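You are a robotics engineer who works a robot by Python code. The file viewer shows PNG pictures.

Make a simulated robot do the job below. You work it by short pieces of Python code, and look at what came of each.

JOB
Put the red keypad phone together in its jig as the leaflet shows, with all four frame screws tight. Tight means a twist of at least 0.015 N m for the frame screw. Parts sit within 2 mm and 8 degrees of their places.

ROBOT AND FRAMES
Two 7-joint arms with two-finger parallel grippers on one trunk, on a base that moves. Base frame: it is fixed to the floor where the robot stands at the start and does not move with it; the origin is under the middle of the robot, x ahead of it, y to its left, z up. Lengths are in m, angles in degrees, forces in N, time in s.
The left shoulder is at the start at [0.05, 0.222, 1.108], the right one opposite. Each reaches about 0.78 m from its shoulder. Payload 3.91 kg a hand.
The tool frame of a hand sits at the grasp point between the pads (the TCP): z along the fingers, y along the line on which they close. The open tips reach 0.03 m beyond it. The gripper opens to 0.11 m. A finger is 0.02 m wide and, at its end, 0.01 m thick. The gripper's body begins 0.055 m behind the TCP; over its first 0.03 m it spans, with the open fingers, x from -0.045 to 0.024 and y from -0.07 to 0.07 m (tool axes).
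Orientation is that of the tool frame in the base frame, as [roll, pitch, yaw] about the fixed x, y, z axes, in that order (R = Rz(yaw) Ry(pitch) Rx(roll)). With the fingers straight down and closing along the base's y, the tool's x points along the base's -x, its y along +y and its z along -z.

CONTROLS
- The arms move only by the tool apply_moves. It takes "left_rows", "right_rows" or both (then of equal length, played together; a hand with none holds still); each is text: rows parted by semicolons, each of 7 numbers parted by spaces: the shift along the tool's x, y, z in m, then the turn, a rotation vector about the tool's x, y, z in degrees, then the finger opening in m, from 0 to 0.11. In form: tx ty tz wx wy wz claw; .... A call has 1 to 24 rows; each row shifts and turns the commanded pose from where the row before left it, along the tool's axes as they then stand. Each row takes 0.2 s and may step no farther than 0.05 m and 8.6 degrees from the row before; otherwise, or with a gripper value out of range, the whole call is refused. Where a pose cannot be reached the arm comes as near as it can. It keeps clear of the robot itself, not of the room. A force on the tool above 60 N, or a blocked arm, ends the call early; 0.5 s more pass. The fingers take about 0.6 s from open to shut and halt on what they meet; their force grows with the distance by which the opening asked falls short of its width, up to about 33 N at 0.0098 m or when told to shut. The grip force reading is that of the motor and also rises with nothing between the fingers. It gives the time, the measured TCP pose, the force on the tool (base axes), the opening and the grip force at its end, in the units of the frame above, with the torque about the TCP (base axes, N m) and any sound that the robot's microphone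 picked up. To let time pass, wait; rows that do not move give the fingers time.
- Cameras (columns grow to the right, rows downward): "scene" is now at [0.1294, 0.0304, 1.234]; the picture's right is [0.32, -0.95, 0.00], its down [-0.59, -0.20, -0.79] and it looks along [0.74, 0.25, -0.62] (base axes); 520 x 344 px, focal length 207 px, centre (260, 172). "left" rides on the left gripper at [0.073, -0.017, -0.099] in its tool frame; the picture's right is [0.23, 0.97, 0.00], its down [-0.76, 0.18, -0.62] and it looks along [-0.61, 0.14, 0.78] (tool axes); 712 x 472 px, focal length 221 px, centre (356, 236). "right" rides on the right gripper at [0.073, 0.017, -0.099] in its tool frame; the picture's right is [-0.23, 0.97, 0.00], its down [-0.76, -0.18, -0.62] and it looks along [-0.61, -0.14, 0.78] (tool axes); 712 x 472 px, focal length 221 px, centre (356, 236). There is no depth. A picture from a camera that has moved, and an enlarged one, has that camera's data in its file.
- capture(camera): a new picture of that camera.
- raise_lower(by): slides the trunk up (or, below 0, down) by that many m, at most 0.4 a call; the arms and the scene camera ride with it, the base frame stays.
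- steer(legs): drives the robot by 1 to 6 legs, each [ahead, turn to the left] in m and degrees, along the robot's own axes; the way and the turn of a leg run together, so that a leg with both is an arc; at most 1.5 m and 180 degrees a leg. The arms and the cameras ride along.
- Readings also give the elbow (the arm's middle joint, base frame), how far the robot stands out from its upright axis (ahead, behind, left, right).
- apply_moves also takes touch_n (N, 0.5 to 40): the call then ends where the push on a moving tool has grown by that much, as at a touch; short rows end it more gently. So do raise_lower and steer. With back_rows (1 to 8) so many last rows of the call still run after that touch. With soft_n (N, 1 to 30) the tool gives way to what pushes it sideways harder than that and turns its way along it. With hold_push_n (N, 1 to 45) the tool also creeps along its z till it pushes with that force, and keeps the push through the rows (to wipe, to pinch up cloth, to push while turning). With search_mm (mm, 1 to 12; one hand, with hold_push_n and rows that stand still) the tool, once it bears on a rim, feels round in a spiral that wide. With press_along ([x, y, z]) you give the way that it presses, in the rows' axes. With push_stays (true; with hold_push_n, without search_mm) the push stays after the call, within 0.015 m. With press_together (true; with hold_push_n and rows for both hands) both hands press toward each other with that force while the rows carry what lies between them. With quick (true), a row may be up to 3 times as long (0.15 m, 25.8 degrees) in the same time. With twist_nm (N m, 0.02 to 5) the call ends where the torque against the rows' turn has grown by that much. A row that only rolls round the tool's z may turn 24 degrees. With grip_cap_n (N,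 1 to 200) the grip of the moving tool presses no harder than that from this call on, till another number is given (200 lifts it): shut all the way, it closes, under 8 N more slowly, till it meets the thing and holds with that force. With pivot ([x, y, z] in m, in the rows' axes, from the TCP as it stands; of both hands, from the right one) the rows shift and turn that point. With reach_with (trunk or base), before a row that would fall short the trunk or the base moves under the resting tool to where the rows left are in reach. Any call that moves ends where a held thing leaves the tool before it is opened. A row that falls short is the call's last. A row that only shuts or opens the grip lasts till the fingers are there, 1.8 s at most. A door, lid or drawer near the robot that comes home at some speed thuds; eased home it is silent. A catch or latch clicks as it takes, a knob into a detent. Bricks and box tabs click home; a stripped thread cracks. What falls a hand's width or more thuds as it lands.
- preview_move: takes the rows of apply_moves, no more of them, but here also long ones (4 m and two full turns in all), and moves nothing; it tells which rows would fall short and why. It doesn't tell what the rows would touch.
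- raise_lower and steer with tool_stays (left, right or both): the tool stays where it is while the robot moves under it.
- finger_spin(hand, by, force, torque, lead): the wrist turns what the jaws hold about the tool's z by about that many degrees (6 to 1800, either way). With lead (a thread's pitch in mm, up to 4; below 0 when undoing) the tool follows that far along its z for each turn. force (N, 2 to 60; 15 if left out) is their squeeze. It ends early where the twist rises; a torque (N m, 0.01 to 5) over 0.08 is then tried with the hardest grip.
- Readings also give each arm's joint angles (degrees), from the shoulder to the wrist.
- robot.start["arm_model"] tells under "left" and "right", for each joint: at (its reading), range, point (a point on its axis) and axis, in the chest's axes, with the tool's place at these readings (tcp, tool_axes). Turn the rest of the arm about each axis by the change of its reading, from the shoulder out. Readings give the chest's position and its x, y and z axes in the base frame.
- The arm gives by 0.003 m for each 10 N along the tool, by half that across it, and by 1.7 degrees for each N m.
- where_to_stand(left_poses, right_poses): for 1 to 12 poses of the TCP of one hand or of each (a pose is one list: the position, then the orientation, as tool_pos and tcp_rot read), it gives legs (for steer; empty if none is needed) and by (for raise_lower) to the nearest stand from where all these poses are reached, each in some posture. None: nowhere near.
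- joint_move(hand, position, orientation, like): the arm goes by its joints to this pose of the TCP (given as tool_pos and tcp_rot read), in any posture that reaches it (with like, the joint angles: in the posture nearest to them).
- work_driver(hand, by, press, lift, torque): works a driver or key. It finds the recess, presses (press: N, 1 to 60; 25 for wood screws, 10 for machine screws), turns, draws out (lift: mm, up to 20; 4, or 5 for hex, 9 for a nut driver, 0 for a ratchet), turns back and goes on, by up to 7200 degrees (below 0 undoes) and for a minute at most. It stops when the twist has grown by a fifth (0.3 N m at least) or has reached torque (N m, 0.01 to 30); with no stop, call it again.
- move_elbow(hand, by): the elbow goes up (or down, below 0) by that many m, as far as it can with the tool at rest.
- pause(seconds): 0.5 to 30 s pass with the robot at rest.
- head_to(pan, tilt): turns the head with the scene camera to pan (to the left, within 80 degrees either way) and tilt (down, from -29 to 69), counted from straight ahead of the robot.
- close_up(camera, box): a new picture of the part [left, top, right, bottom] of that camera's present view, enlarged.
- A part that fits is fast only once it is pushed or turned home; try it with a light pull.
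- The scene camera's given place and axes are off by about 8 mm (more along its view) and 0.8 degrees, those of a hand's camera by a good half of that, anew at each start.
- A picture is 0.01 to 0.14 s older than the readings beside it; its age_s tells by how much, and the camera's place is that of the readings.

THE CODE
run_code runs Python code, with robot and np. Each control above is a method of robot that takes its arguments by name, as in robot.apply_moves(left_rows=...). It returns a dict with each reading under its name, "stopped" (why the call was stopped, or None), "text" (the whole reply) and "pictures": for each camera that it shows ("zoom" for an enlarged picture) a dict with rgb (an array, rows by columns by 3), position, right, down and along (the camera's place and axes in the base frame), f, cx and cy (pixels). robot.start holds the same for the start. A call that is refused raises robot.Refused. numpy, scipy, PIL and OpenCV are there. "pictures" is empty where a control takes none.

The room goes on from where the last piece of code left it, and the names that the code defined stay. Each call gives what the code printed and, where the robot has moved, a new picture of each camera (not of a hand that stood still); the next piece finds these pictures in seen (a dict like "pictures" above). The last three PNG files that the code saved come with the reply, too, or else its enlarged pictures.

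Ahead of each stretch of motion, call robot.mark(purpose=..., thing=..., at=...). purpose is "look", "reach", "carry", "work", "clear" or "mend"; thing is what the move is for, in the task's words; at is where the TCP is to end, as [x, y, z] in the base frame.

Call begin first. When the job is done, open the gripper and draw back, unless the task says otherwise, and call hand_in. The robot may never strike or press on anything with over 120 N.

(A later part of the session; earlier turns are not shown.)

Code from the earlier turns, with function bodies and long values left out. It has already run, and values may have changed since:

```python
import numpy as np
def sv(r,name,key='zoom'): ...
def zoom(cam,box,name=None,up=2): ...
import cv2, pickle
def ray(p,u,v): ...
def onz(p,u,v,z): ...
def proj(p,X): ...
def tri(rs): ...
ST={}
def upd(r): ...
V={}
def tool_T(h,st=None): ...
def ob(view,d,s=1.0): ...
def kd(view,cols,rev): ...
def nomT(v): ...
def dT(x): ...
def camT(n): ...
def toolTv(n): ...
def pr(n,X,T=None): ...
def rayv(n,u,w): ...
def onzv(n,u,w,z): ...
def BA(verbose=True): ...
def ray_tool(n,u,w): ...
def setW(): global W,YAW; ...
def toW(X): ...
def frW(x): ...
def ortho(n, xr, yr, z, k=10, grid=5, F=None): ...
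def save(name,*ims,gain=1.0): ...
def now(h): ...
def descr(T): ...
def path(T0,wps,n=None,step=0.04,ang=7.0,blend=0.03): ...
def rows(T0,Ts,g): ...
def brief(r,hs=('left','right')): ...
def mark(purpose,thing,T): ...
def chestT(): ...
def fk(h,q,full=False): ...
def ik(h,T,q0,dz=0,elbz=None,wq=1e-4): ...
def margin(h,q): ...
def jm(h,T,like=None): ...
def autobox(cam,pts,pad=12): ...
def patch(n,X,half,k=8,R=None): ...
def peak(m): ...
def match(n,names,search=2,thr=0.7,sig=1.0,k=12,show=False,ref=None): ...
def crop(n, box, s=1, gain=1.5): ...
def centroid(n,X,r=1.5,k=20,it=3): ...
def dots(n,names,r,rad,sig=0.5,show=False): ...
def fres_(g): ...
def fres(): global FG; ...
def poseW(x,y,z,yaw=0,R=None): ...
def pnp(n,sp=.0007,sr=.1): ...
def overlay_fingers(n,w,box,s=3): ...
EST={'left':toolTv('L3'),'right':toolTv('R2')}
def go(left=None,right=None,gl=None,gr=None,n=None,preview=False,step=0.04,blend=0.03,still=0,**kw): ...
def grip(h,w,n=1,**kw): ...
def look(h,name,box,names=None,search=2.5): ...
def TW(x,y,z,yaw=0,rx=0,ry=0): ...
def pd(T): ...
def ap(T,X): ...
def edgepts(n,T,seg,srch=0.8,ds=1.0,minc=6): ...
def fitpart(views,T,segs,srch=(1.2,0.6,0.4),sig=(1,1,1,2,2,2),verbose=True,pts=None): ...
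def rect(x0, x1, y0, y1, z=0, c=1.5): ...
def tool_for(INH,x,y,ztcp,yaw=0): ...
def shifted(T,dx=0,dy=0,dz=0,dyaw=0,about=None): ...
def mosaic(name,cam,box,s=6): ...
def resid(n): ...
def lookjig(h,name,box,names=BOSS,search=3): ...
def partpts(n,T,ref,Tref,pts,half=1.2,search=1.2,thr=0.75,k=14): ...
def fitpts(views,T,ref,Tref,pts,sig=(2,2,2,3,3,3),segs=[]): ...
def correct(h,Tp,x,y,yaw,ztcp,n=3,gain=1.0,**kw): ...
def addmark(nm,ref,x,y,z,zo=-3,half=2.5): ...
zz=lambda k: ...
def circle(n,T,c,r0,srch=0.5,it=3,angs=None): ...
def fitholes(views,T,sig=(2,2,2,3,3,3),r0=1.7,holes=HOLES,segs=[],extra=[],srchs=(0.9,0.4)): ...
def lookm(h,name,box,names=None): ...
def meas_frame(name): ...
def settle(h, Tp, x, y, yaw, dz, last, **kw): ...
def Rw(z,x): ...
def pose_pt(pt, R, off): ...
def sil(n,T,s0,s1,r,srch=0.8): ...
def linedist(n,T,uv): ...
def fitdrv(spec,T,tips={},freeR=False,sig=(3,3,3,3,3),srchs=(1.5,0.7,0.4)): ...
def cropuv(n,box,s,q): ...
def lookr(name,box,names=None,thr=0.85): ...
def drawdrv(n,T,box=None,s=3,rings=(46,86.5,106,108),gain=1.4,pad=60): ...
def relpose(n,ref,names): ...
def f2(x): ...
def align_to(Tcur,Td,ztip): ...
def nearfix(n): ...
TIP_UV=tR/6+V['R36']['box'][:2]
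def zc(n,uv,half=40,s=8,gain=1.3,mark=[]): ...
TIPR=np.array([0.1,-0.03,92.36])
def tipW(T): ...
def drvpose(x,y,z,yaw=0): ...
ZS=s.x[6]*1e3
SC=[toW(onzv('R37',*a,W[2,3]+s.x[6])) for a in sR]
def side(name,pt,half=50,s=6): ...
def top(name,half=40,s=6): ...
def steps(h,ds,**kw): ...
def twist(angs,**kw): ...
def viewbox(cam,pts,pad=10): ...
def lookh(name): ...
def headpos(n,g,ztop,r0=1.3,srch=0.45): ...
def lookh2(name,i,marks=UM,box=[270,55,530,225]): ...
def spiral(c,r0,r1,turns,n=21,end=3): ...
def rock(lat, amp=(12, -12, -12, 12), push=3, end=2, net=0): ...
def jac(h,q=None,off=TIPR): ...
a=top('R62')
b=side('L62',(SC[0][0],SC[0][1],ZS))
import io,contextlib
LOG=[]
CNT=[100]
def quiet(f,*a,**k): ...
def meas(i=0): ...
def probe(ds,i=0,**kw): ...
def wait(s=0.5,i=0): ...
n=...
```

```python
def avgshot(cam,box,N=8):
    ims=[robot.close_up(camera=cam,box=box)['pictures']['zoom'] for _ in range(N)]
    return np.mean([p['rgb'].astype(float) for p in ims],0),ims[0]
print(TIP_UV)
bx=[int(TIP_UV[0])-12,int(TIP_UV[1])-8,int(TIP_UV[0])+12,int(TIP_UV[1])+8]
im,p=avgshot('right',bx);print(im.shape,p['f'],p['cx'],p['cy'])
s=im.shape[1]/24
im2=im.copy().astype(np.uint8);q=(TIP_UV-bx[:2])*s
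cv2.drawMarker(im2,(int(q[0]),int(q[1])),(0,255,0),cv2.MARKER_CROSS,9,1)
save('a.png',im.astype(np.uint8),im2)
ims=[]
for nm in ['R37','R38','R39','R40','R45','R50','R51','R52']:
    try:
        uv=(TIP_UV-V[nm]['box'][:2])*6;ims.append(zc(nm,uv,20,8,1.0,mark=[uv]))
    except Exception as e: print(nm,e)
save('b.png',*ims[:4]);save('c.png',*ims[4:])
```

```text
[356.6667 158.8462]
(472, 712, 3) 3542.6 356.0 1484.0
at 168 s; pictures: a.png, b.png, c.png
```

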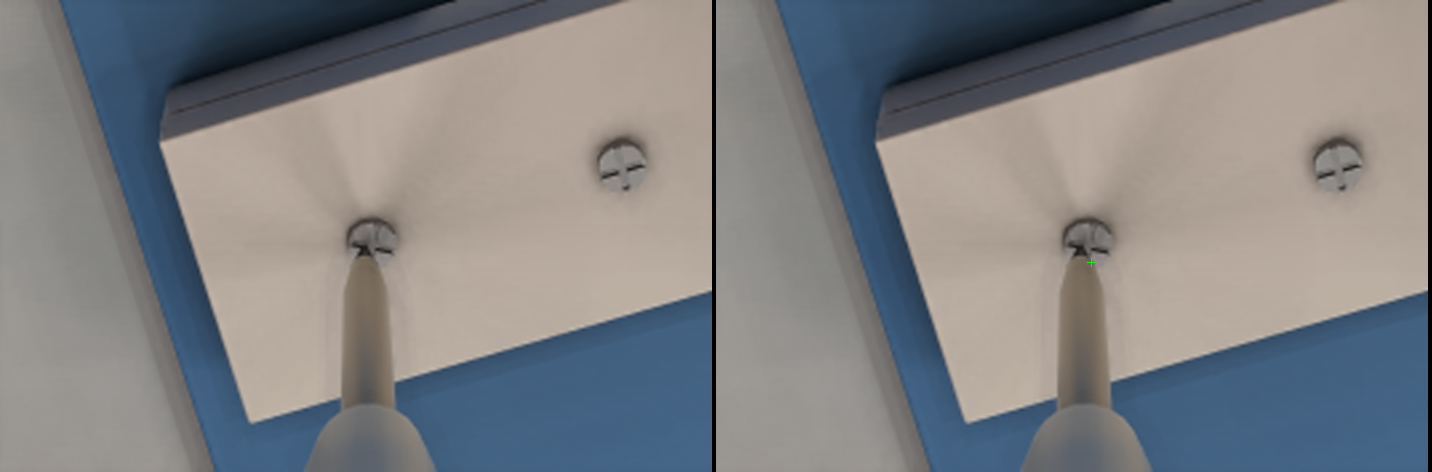

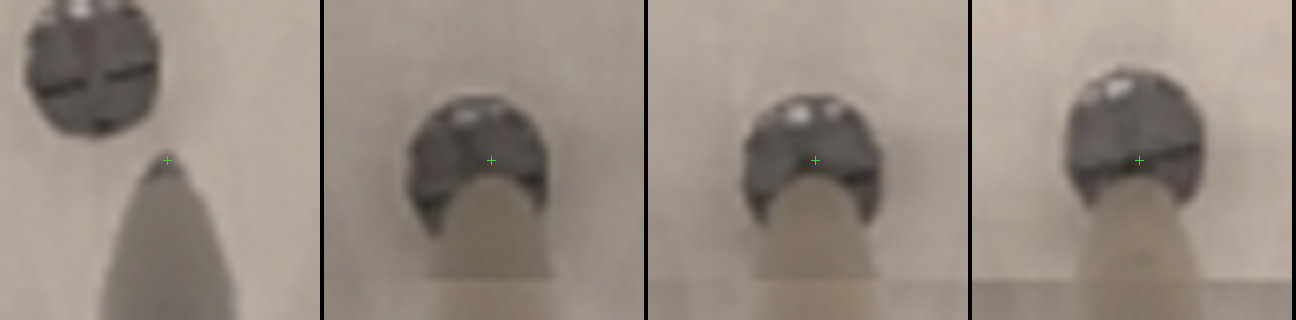

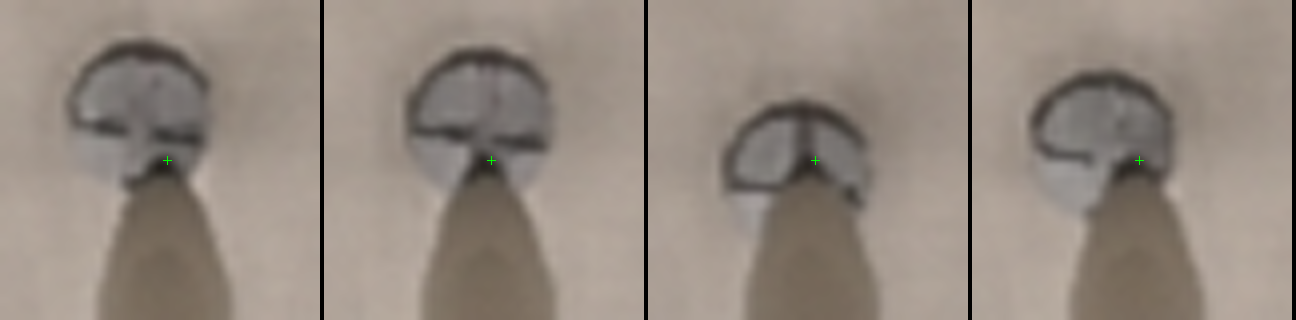

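```python
TIP_UV2=np.array([356.50,158.78])
def meas(i=0):
    CNT[0]+=1;n='M%d'%CNT[0];t,c,tt=quiet(lookh2,n,i)
    tt=tt+np.array([0.40+0.38*max(t[2]+5.98,0),0.13,0])
    p_,a_=pd(EST['right']);return n,t,c,tt,a_
def shot16(N=4):
    bx=[int(TIP_UV[0])-12,int(TIP_UV[1])-8,int(TIP_UV[0])+12,int(TIP_UV[1])+8]
    im,p=avgshot('right',bx,N);return cv2.resize(im[200:300,318:418],None,fx=4,fy=4,interpolation=cv2.INTER_CUBIC).clip(0,255).astype(np.uint8)
ims=[shot16()]
Z=(0,0,0)
n,t,o=probe([(-0.1,-0.17,0),Z,Z]);ims.append(shot16())
if o[0]>0.05 and o[1]>0.1:
    n,t,o=probe([(-min(o[0],0.1),-min(o[1],0.17),0),Z,Z]);ims.append(shot16())
save('a.png',*ims)
```

```text
t 168.2 None [-0.1  -0.17  0.  ] tip [124.55 -67.89  -5.79] off [0.26 0.47] ang [179.73  -0.07  -3.27] F [-1.1, 0.3, 0.0] q [88.2, 21.7, -89.2, 69.2, -91.7, 89.6, 49.4]
t 168.9 None [-0.1  -0.17  0.  ] tip [124.55 -67.81  -4.8 ] off [0.24 0.54] ang [179.72  -0.07  -3.28] F [-0.2, -0.3, 0.6] q [88.3, 21.7, -89.1, 69.2, -91.7, 89.7, 49.4]
at 169 s; pictures: scene, a.png
```

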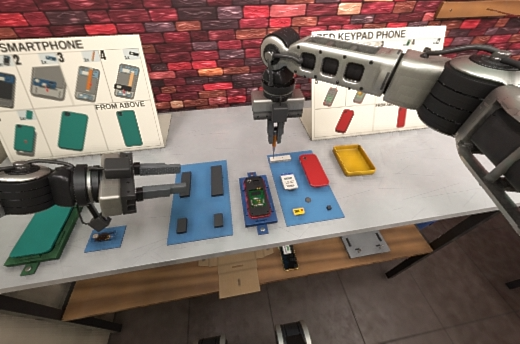

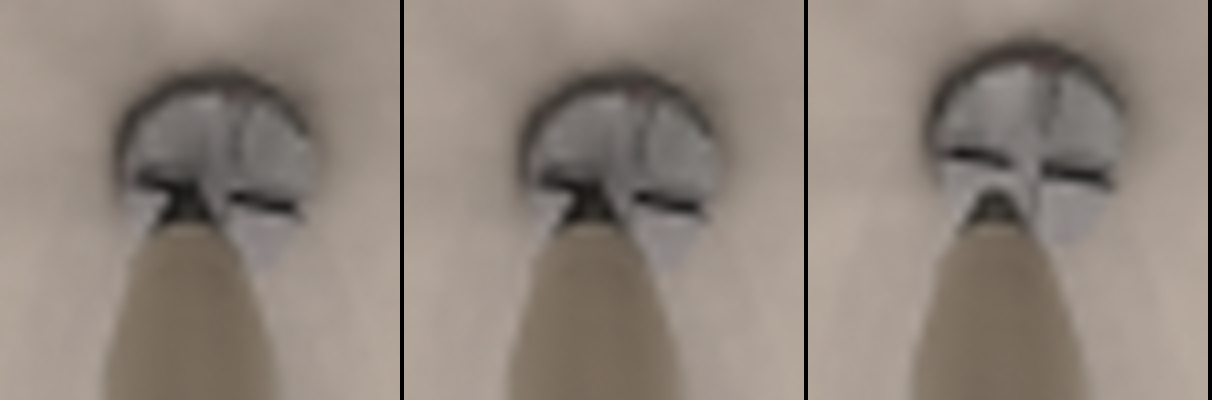

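```python
mark('work','frame screw',drvpose(SC[0][0],SC[0][1],ZS,177))
n,t,o=probe([(-0.05,-0.1,-0.7),(0,-0.1,-0.7),(0,0,-0.6),Z,Z]);ims=[shot16()]
b=side('L64',(SC[0][0],SC[0][1],ZS),half=30,s=6)
save('a.png',*ims,b)
```

```text
t 170.0 None [-0.05 -0.2  -2.  ] tip [124.63 -67.97  -5.83] off [0.36 0.39] ang [179.72  -0.06  -3.29] F [-0.3, 0.7, 3.0] q [88.2, 21.7, -89.2, 69.2, -91.8, 89.6, 49.3]
at 170 s; pictures: scene, a.png
```

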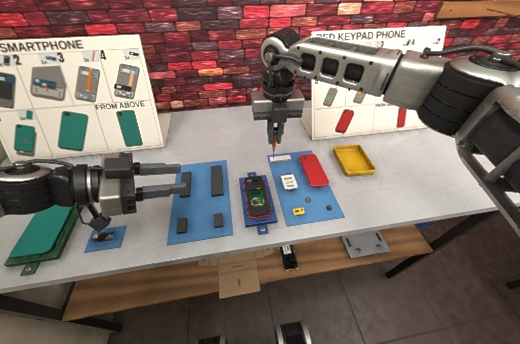

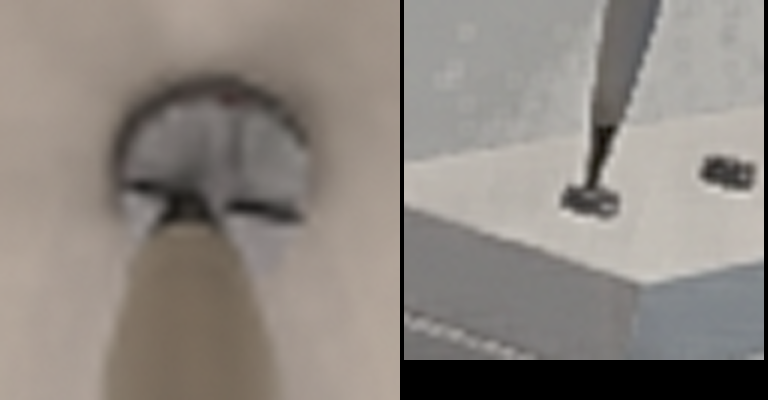

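```python
def meas(i=0):
    CNT[0]+=1;n='M%d'%CNT[0];t,c,tt=quiet(lookh2,n,i)
    tt=tt+np.array([0.40+0.38*(t[2]+5.82),0.13,0])
    p_,a_=pd(EST['right']);return n,t,c,tt,a_
ims=[]
for k in range(4):
    n,t,o=probe([(-0.1,-0.2,0),Z]);ims.append(shot16())
    if o@np.array([0.42,0.91])<0.1 or t[2]<-6.1: break
save('a.png',*ims)
```

```text
t 170.5 None [-0.1 -0.2  0. ] tip [124.63 -67.95  -5.81] off [0.32 0.39] ang [179.7   -0.08  -3.28] F [0.8, 0.3, 1.6] q [88.2, 21.7, -89.2, 69.2, -91.8, 89.6, 49.3]
t 171.0 None [-0.1 -0.2  0. ] tip [124.62 -67.95  -5.83] off [0.32 0.39] ang [179.69  -0.09  -3.27] F [-0.3, -0.7, 3.4] q [88.2, 21.7, -89.2, 69.2, -91.8, 89.6, 49.3]
t 171.5 None [-0.1 -0.2  0. ] tip [124.57 -68.13  -5.8 ] off [0.25 0.22] ang [179.87  -0.12  -3.24] F [0.5, 1.4, 2.4] q [88.1, 21.9, -89.1, 69.4, -91.7, 89.5, 49.3]
t 172.0 None [-0.1 -0.2  0. ] tip [124.56 -68.14  -5.81] off [0.22 0.25] ang [179.87  -0.13  -3.24] F [0.8, 1.5, 3.1] q [88.1, 22.0, -89.1, 69.4, -91.8, 89.5, 49.3]
at 172 s; pictures: scene, a.png
```

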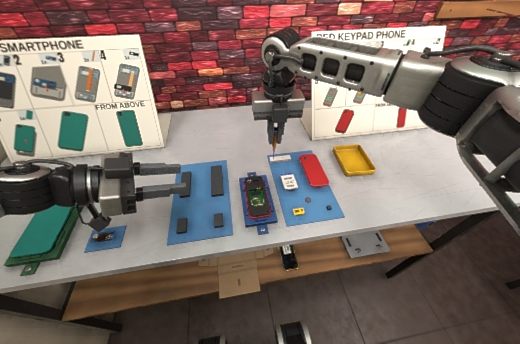

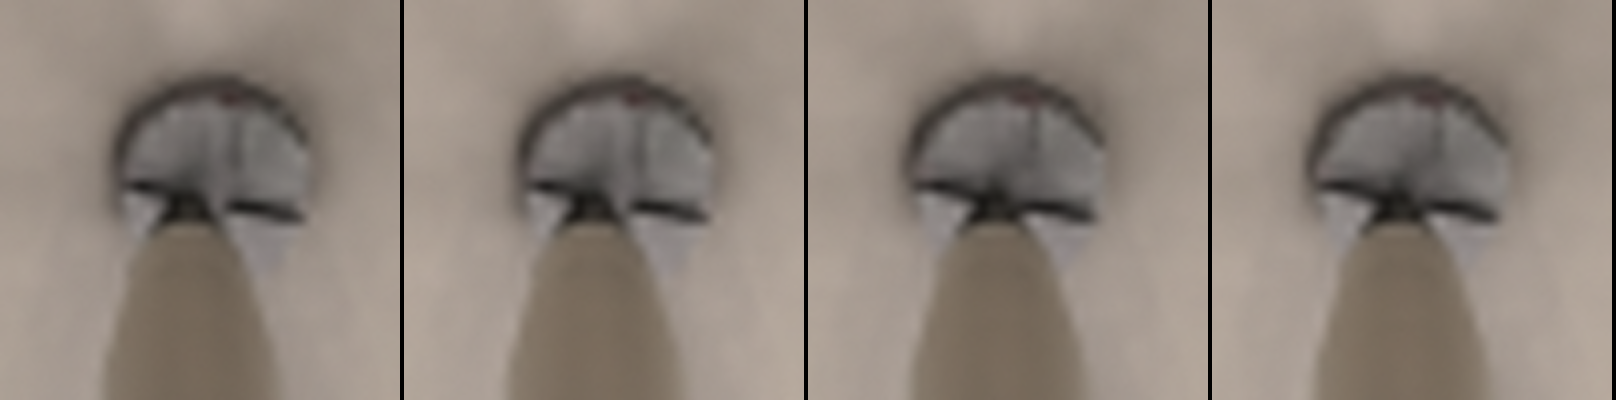

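```python
ims=[]
for k in range(3):
    n,t,o=probe([(-0.1,-0.15,0),Z]);ims.append(shot16())
    if o@np.array([0.42,0.91])<0.08 or t[2]<-6.1: break
save('a.png',*ims,side('L64',(SC[0][0],SC[0][1],ZS),half=30,s=6))
```

```text
t 172.5 None [-0.1  -0.15  0.  ] tip [124.55 -68.17  -5.81] off [0.2  0.24] ang [179.94  -0.18  -3.23] F [-0.5, 0.7, 4.7] q [88.1, 22.0, -89.1, 69.5, -91.8, 89.4, 49.3]
t 173.0 None [-0.1  -0.15  0.  ] tip [124.54 -68.19  -5.82] off [0.2 0.2] ang [179.94  -0.17  -3.23] F [-0.1, 1.6, 4.5] q [88.1, 22.1, -89.1, 69.5, -91.8, 89.4, 49.3]
t 173.5 None [-0.1  -0.15  0.  ] tip [124.33 -68.97  -5.81] off [ 0.04 -0.59] ang [-179.97   -0.16   -3.22] F [-0.2, 1.4, 3.4] q [88.1, 22.2, -89.0, 69.7, -91.7, 89.4, 49.3]
at 174 s; pictures: scene, a.png
```

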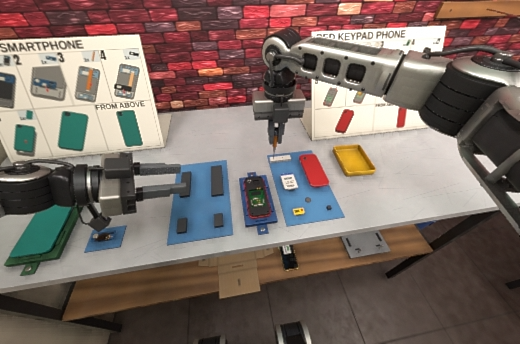

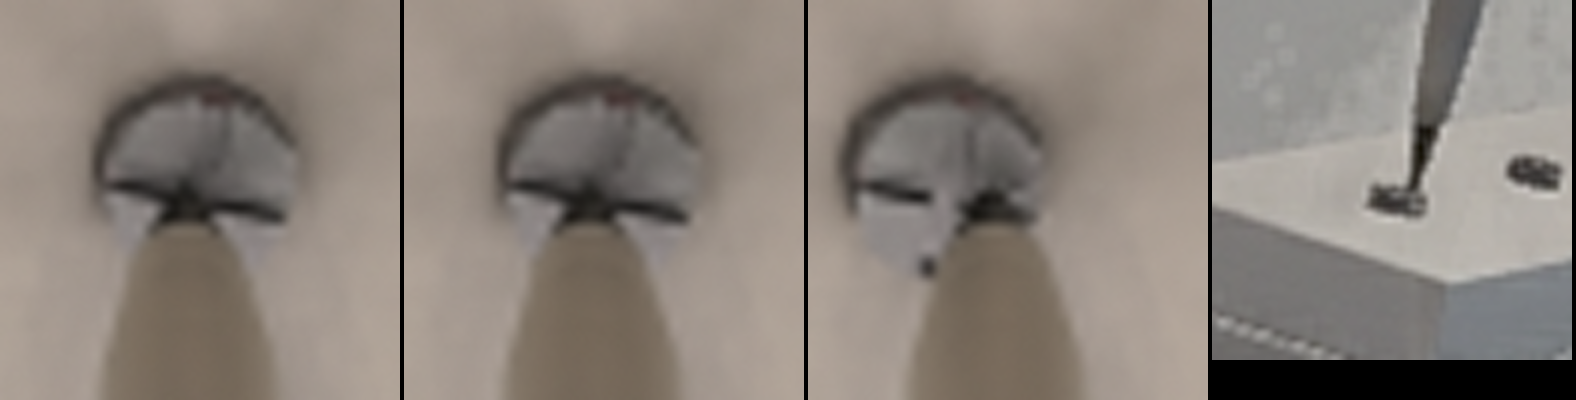

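```python
ims=[];ims2=[]
for k in range(40,50):
    nm='R%d'%k
    try:
        uv=(TIP_UV-V[nm]['box'][:2])*6;im=zc(nm,uv,30,4,1.0,mark=[uv]);cv2.putText(im,nm,(5,20),0,0.6,(255,0,0),2);ims.append(im)
        nm='L%d'%k;q=pr(nm,frW((124.5,-68,ZS)));ims2.append(zc(nm,q,30,4,1.4)[::-1,::-1])
    except Exception as e: print(nm,e)
def grid(rows_):
    Wd=max(sum(i.shape[1] for i in r) for r in rows_)
    return np.concatenate([np.pad(np.concatenate([cv2.resize(np.ascontiguousarray(i),(240,240)) for i in r],1),((0,0),(0,Wd-240*len(r)),(0,0))) for r in rows_],0)
save('a.png',grid([ims[:5],ims2[:5],ims[5:],ims2[5:]]))
p=robot.close_up(camera='scene',box=[305,70,395,135])['pictures']['zoom']['rgb']
save('b.png',p)
```

```text
at 174 s; pictures: a.png, b.png
```

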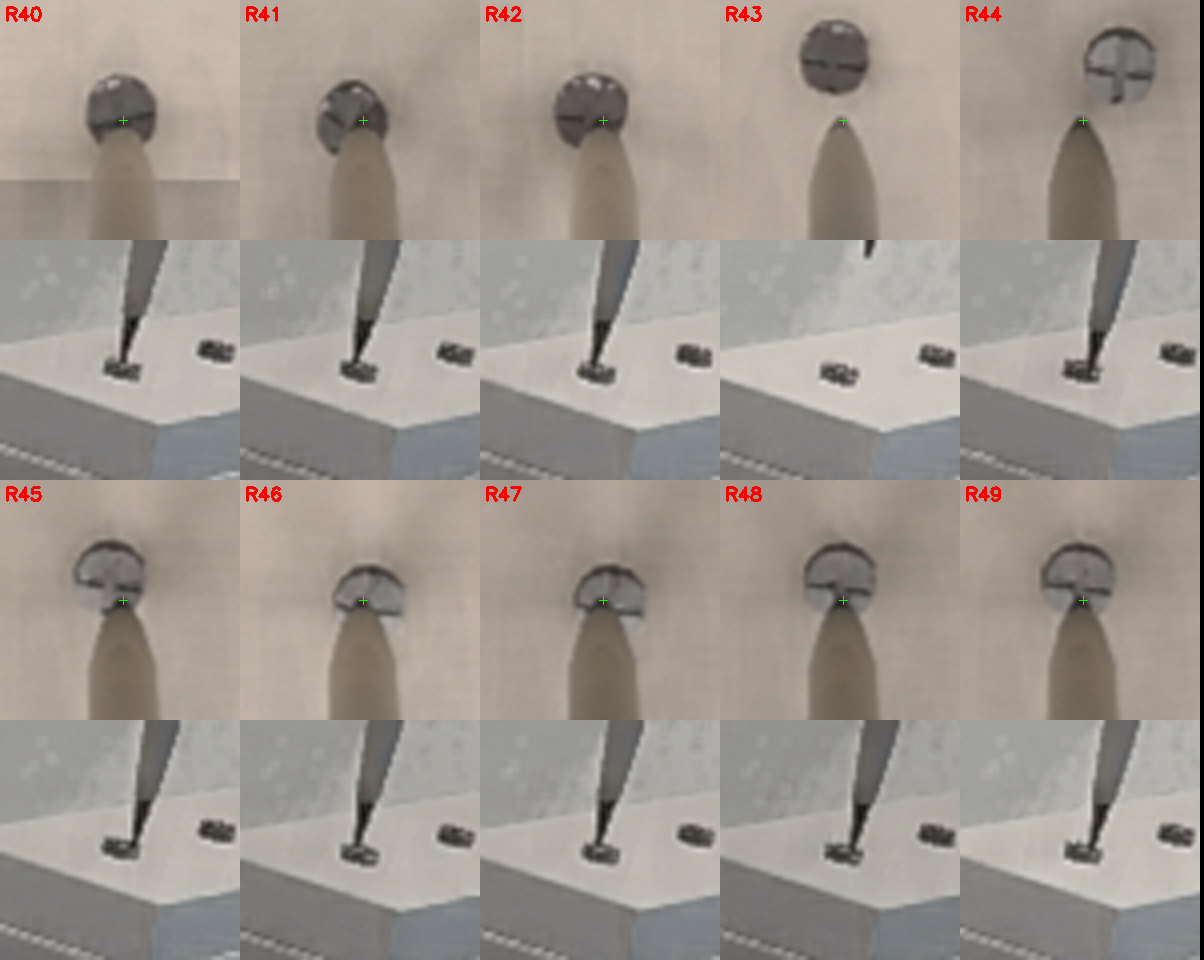

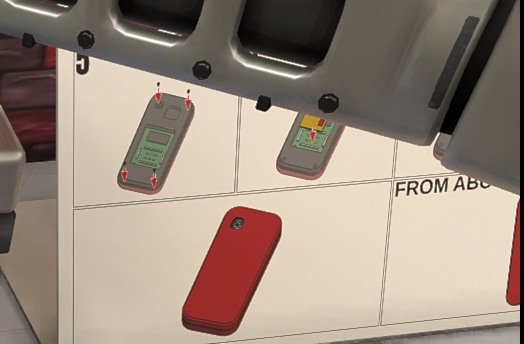

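```python
def probe2(rws,i=0,**kw):
    # rws: (dx,dy,dz,dyaw) in W about the tip
    Ts=[];T=EST['right']
    for d in rws:
        T=shifted(T,*d,about=ap(T,TIPR));Ts.append(T)
    r=upd(robot.apply_moves(right_rows=rows(EST['right'],Ts,0),**kw));EST['right']=Ts[-1]
    n,t,c,tt,a_=meas(i)
    print('t',r['t'],r['stopped'],np.round(np.sum(rws,0),2),'tip',np.round(t,2),'off',np.round(tt[:2]-c[:2],2),'ang',np.round(a_,2),'F',r.get('right_mean force',r['right_wrist_force']),'Tq',r['right_torque'],'q',r['right_joint angles'],r.get('heard'))
    return n,t,tt[:2]-c[:2]
Z4=(0,0,0,0)
ims=[]
n,t,o=probe2([(0.25,0.7,-0.4,0),(0.25,0.7,-0.4,0),Z4,Z4,Z4]);ims.append(shot16())
save('a.png',*ims)
```

```text
t 174.6 None [ 0.5  1.4 -0.8  0. ] tip [124.33 -68.96  -5.83] off [ 0.03 -0.58] ang [179.58  -0.04  -3.31] F [0.17, -0.62, 4.74] Tq [-0.05, -0.05, -0.01] q [88.2, 21.8, -89.2, 69.3, -91.8, 89.7, 49.4] None
at 175 s; pictures: scene, a.png
```

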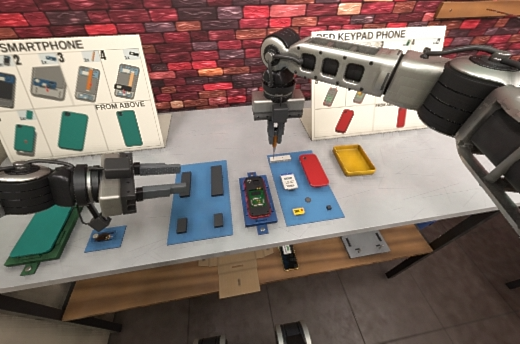

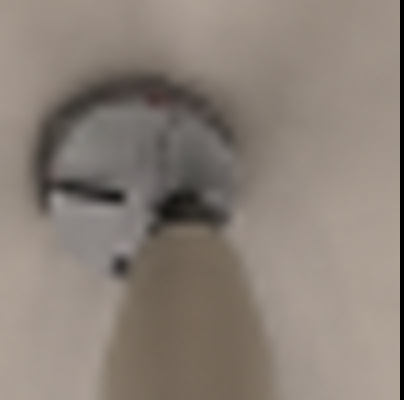

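```python
ims=[]
n,t,o=probe2([(0,0.25,0,-8),(0,0.25,0,-8),(0,0,0,-8),(0,0,0,-8),(0,0,0,8),(0,0,0,8),(0,0,0,8),(0,0,0,8),Z4,Z4,Z4]);ims.append(shot16())
save('a.png',*ims)
```

```text
t 176.9 None [0.  0.5 0.  0. ] tip [124.62 -67.71  -5.8 ] off [0.33 0.28] ang [179.92  -0.14  -3.47] F [-0.26, 0.35, 4.33] Tq [-0.02, 0.01, 0.0] q [87.9, 21.9, -88.7, 69.4, -92.0, 89.6, 49.5] None
at 177 s; pictures: scene, a.png
```

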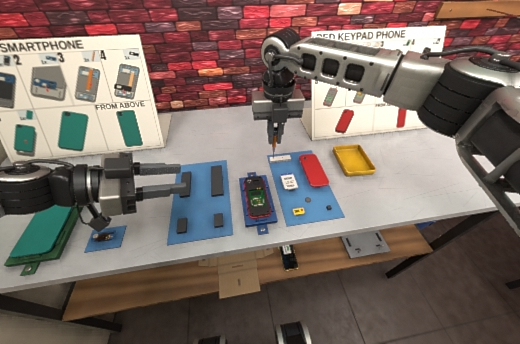

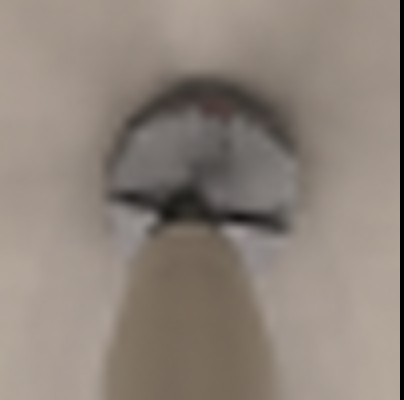

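```python
def side16(pt,N=6,half=45,s=5):
    uv=pr('L37',frW(pt))/6+V['L37']['box'][:2];b=[int(uv[0])-12,int(uv[1])-8,int(uv[0])+12,int(uv[1])+8]
    im,p=avgshot('left',b,N);k=p['f']/221
    q=np.array([p['cx']+(uv[0]-356)*k,p['cy']+(uv[1]-236)*k]).astype(int)
    c=im[q[1]-half:q[1]+half,q[0]-half:q[0]+half][::-1,::-1]
    return (255*(cv2.resize(c,None,fx=s,fy=s,interpolation=cv2.INTER_CUBIC).clip(0,255)/255)**(1/1.4)).astype(np.uint8)
a=side16((124.5,-68,ZS+1),half=60,s=7);save('a.png',a)
print(toW(camT('L37')[:3,3]),toW(camT(n)[:3,3]))
```

```text
[-42.6814 279.3143  63.3941] [187.9591 -84.8942 182.4607]
at 177 s; pictures: a.png
```

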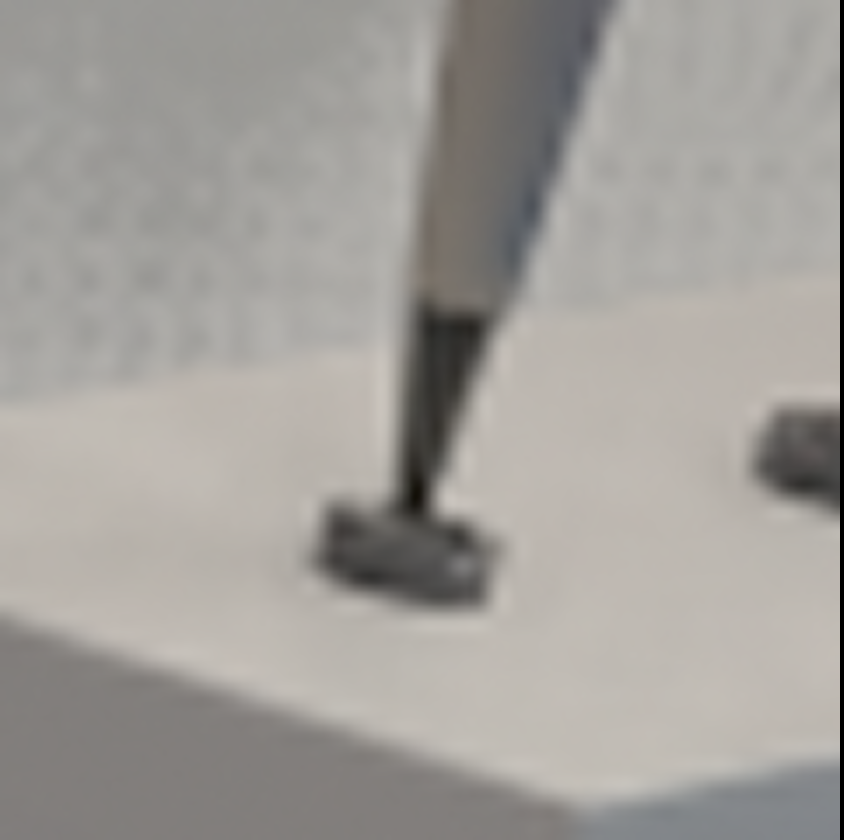

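```python
ims=[]
n,t,o=probe2([(0,-0.15,-0.9,0),(0,-0.15,-0.9,0),(0,0,0,-8),(0,0,0,-8),(0,0,0,-8),(0,0,0,-8),(0,0,0,-8),(0,0,0,-8),Z4,Z4,Z4]);ims.append(shot16())
save('a.png',*ims,side16((124.5,-68,ZS+1),half=40,s=5))
```

```text
t 179.2 None [  0.   -0.3  -1.8 -48. ] tip [124.67 -67.52  -5.52] off [0.51 0.57] ang [-179.77   -0.02  -51.44] F [0.19, 0.43, 8.09] Tq [0.06, -0.05, -0.01] q [87.4, 22.0, -87.9, 69.5, -92.6, 89.8, 97.3] None
at 179 s; pictures: scene, right, a.png
```

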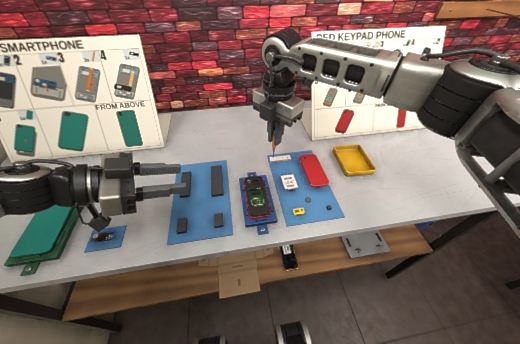

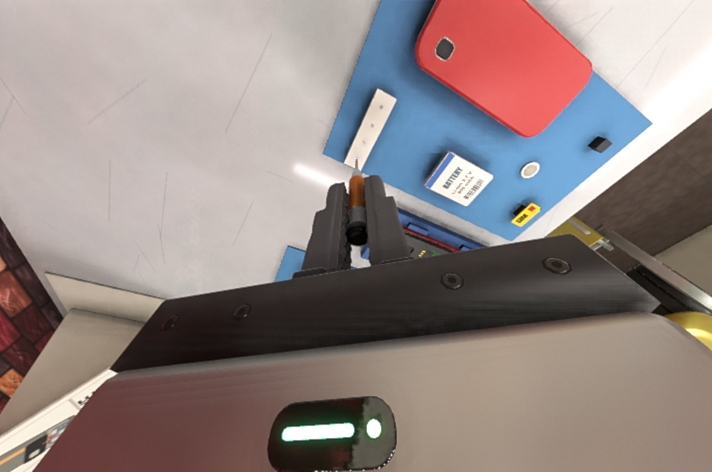

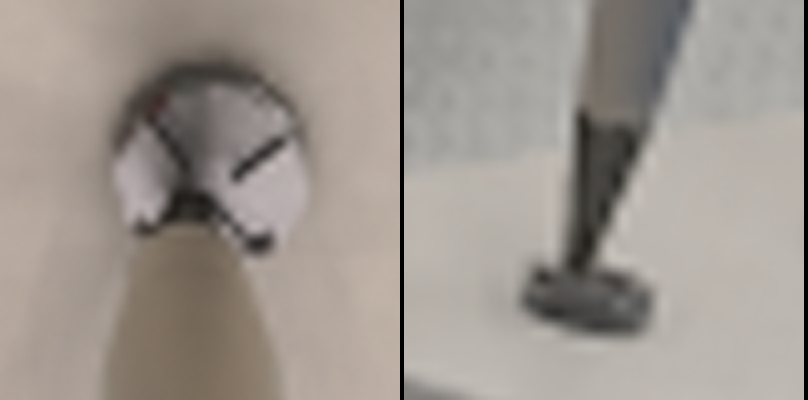

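```python
ims=[]
rw=[(-0.05,-0.06,0.3,8.2)]*5
rng=np.random.default_rng(1);p0=np.zeros(2);pts=[]
ang=0
for k in range(16):
    ang+=np.radians(180+23);pts.append(1.25*np.array([np.cos(ang),np.sin(ang)])+rng.uniform(-.15,.15,2))
pts.append(np.zeros(2))
for p_ in pts: rw.append((*(p_-p0),0,0));p0=p_
n,t,o=probe2(rw+[Z4,Z4]);ims.append(shot16())
save('a.png',*ims,side16((124.5,-68,ZS+1),half=40,s=5))
```

```text
t 184.1 None [-0.25 -0.3   1.5  41.  ] tip [123.48 -68.26  -5.79] off [-0.7  -0.17] ang [-179.93    0.29  -10.52] F [-0.62, -0.51, 6.88] Tq [-0.03, 0.1, 0.01] q [87.5, 21.9, -88.0, 69.0, -92.1, 90.2, 56.2] None
at 184 s; pictures: scene, right, a.png
```

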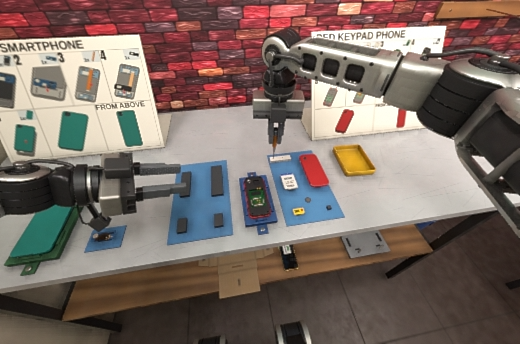

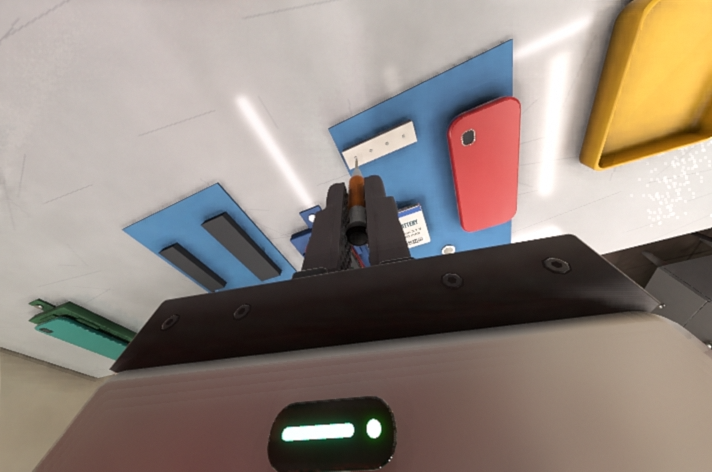

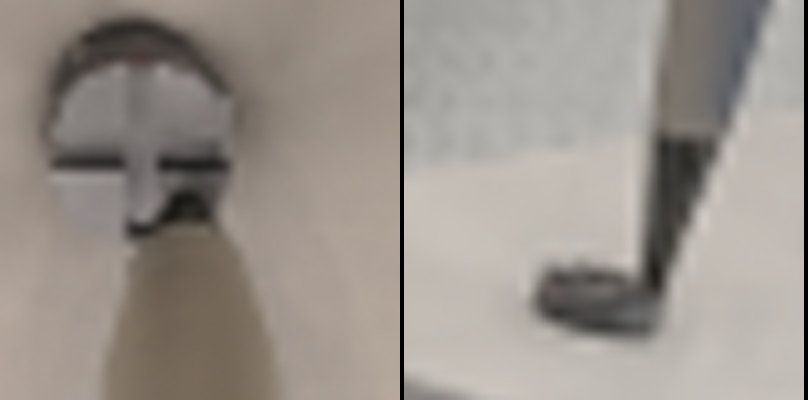

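```python
def star(n=16,R=1.2,seed=1,c=(0,0),dang=23):
    rng=np.random.default_rng(seed);p0=np.zeros(2);pts=[];ang=rng.uniform(0,6);rw=[]
    for k in range(n):
        ang+=np.radians(180+dang);pts.append(np.array(c)+R*np.array([np.cos(ang),np.sin(ang)])+rng.uniform(-.12,.12,2))
    pts.append(np.array(c,float))
    for p_ in pts: rw.append((*(p_-p0),0,0));p0=p_
    return rw
n,t,o=probe2([(0.25,0.05,0.8,0),(0.2,0.05,0.8,0)]+star(18,1.1,2)+[Z4,Z4,Z4],hold_push_n=2.5);ims=[shot16()]
save('a.png',*ims,side16((124.5,-68,ZS+1),half=40,s=5))
print(ST['text'])
```

```text
t 189.1 None [0.45 0.1  1.6  0.  ] tip [124.64 -68.35 -10.48] off [ 0.13 -0.86] ang [-179.88    0.24  -10.48] F [0.47, 0.37, 0.44] Tq [0.04, 0.01, -0.03] q [87.1, 21.9, -88.2, 69.0, -92.5, 89.6, 56.1] None
t: 189.1
left_tool_pos: [0.6308, 0.2902, 0.9167]
left_tcp_rot: [-180.0, 70.0, 124.6]
left_wrist_force: [-0.6, -0.4, 0.1]
left_mean force: [0.14, 0.09, -0.03]
left_torque: [-0.02, -0.03, 0.0]
left_grip_width: 0.0453
left_grip_force: 0.1
left_joint angles: [94.7, 66.6, -121.4, 116.2, -1.4, 20.7, 72.1]
left_elbow: [0.3009, 0.5636, 1.1078]
right_tool_pos: [0.83, 0.0975, 0.8996]
right_tcp_rot: [-179.8, 0.2, 8.7]
right_wrist_force: [0.2, 0.6, 0.4]
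right_mean force: [0.47, 0.37, 0.44]
right_torque: [0.04, 0.01, -0.03]
right_grip_width: 0.0105
right_grip_force: 33.0
right_joint angles: [87.1, 21.9, -88.2, 69.0, -92.5, 89.6, 56.1]
right_elbow: [0.6896, -0.154, 1.0918]
right joints allow a turn about the tool's z of: [110.0, -220.0]
trunk travel left (down, up): [-0.349, 0.134]
robot x, y, heading: [0.2755, 0.0435, 17.7]
stands out: [0.641, 0.293, 0.558, 0.378]
chest position: [0.2761, 0.0421, 1.1072]
chest axes: [[0.9523, 0.3051, 0.0], [-0.3051, 0.9523, 0.0], [0.0, 0.0, 1.0]]
head pan, tilt: [-8.0, 48.0]
stops so far: 1
at 189 s; pictures: scene, right, a.png
```

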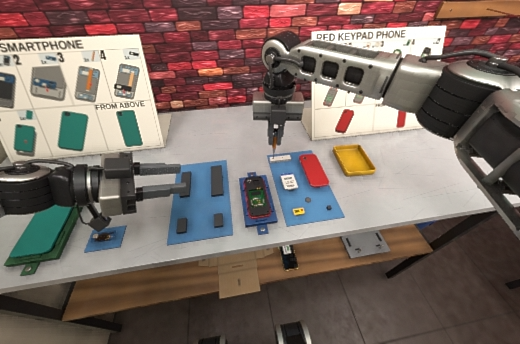

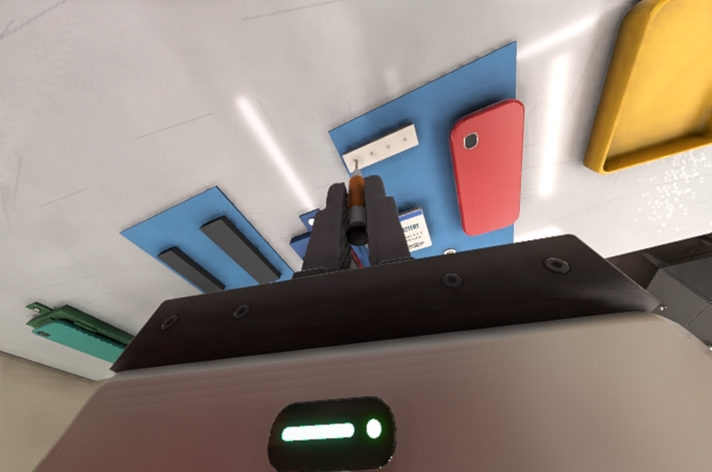

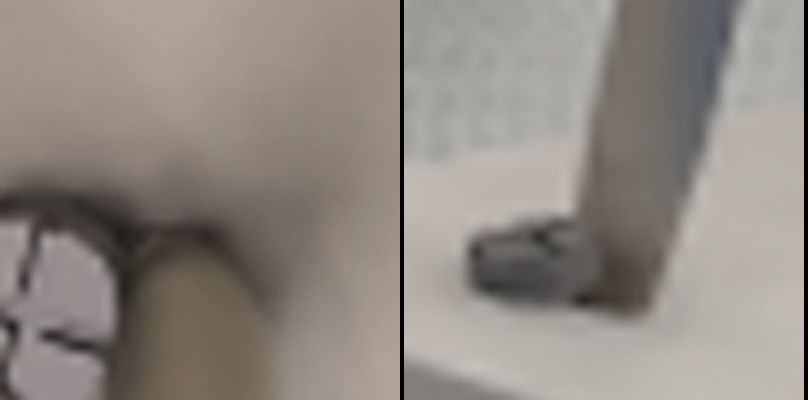

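```python
bx=[int(TIP_UV[0])-12,int(TIP_UV[1])-8,int(TIP_UV[0])+12,int(TIP_UV[1])+8]
im,p=avgshot('right',bx,4)
save('a.png',cv2.resize(im[150:380,220:520],None,fx=3,fy=3,interpolation=cv2.INTER_CUBIC).clip(0,255).astype(np.uint8))
save('b.png',side16((124.5,-70,ZS+1),half=100,s=4))
```

```text
at 189 s; pictures: a.png, b.png
```

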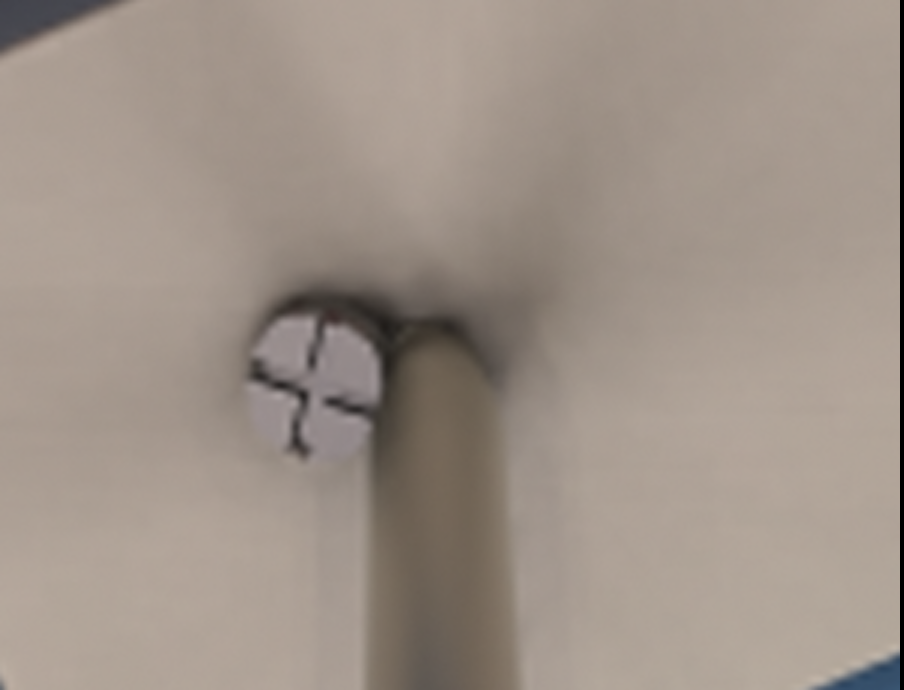

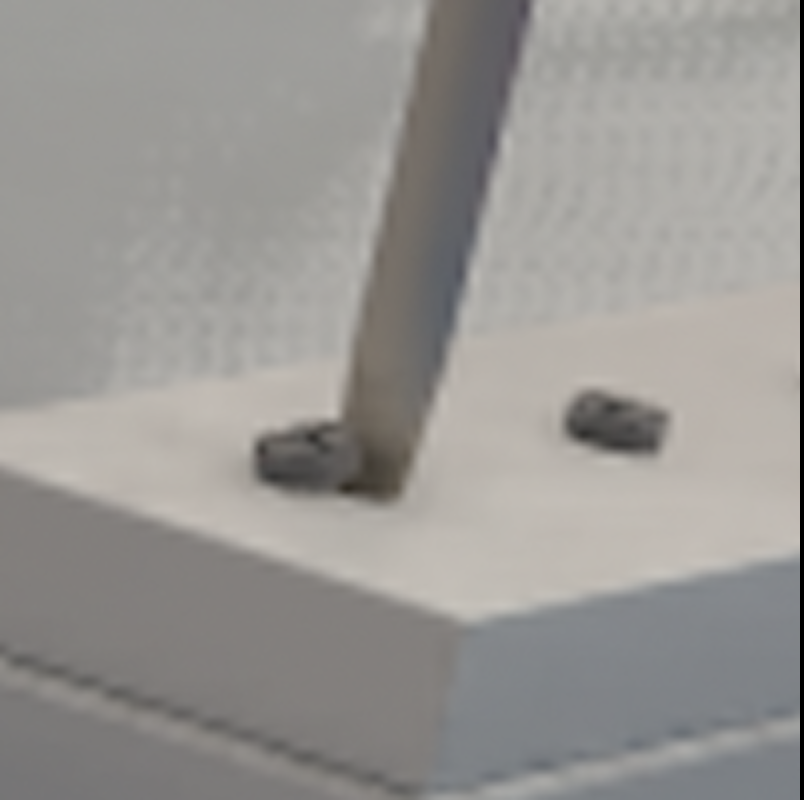

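```python
mark('mend','frame screw',drvpose(SC[0][0],SC[0][1],ZS+4,170))
n,t,o=probe2([(0,0,0.7,0)]*4+[(0,0,1.2,0)]*5+[Z4])
im,p=avgshot('right',bx,4)
a=cv2.resize(im[100:330,220:520],None,fx=3,fy=3,interpolation=cv2.INTER_CUBIC).clip(0,255).astype(np.uint8)
save('a.png',a,side16((124.5,-70,ZS+1),half=80,s=4))
```

```text
t 191.2 None [0.  0.  8.8 0. ] tip [124.56 -68.46  -2.5 ] off [0.28 0.11] ang [-179.93    0.26  -10.52] F [0.1, 0.4, -0.4] Tq [0.03, 0.03, 0.02] q [87.8, 21.9, -87.9, 69.1, -92.1, 90.5, 56.2] None
at 191 s; pictures: scene, right, a.png
```

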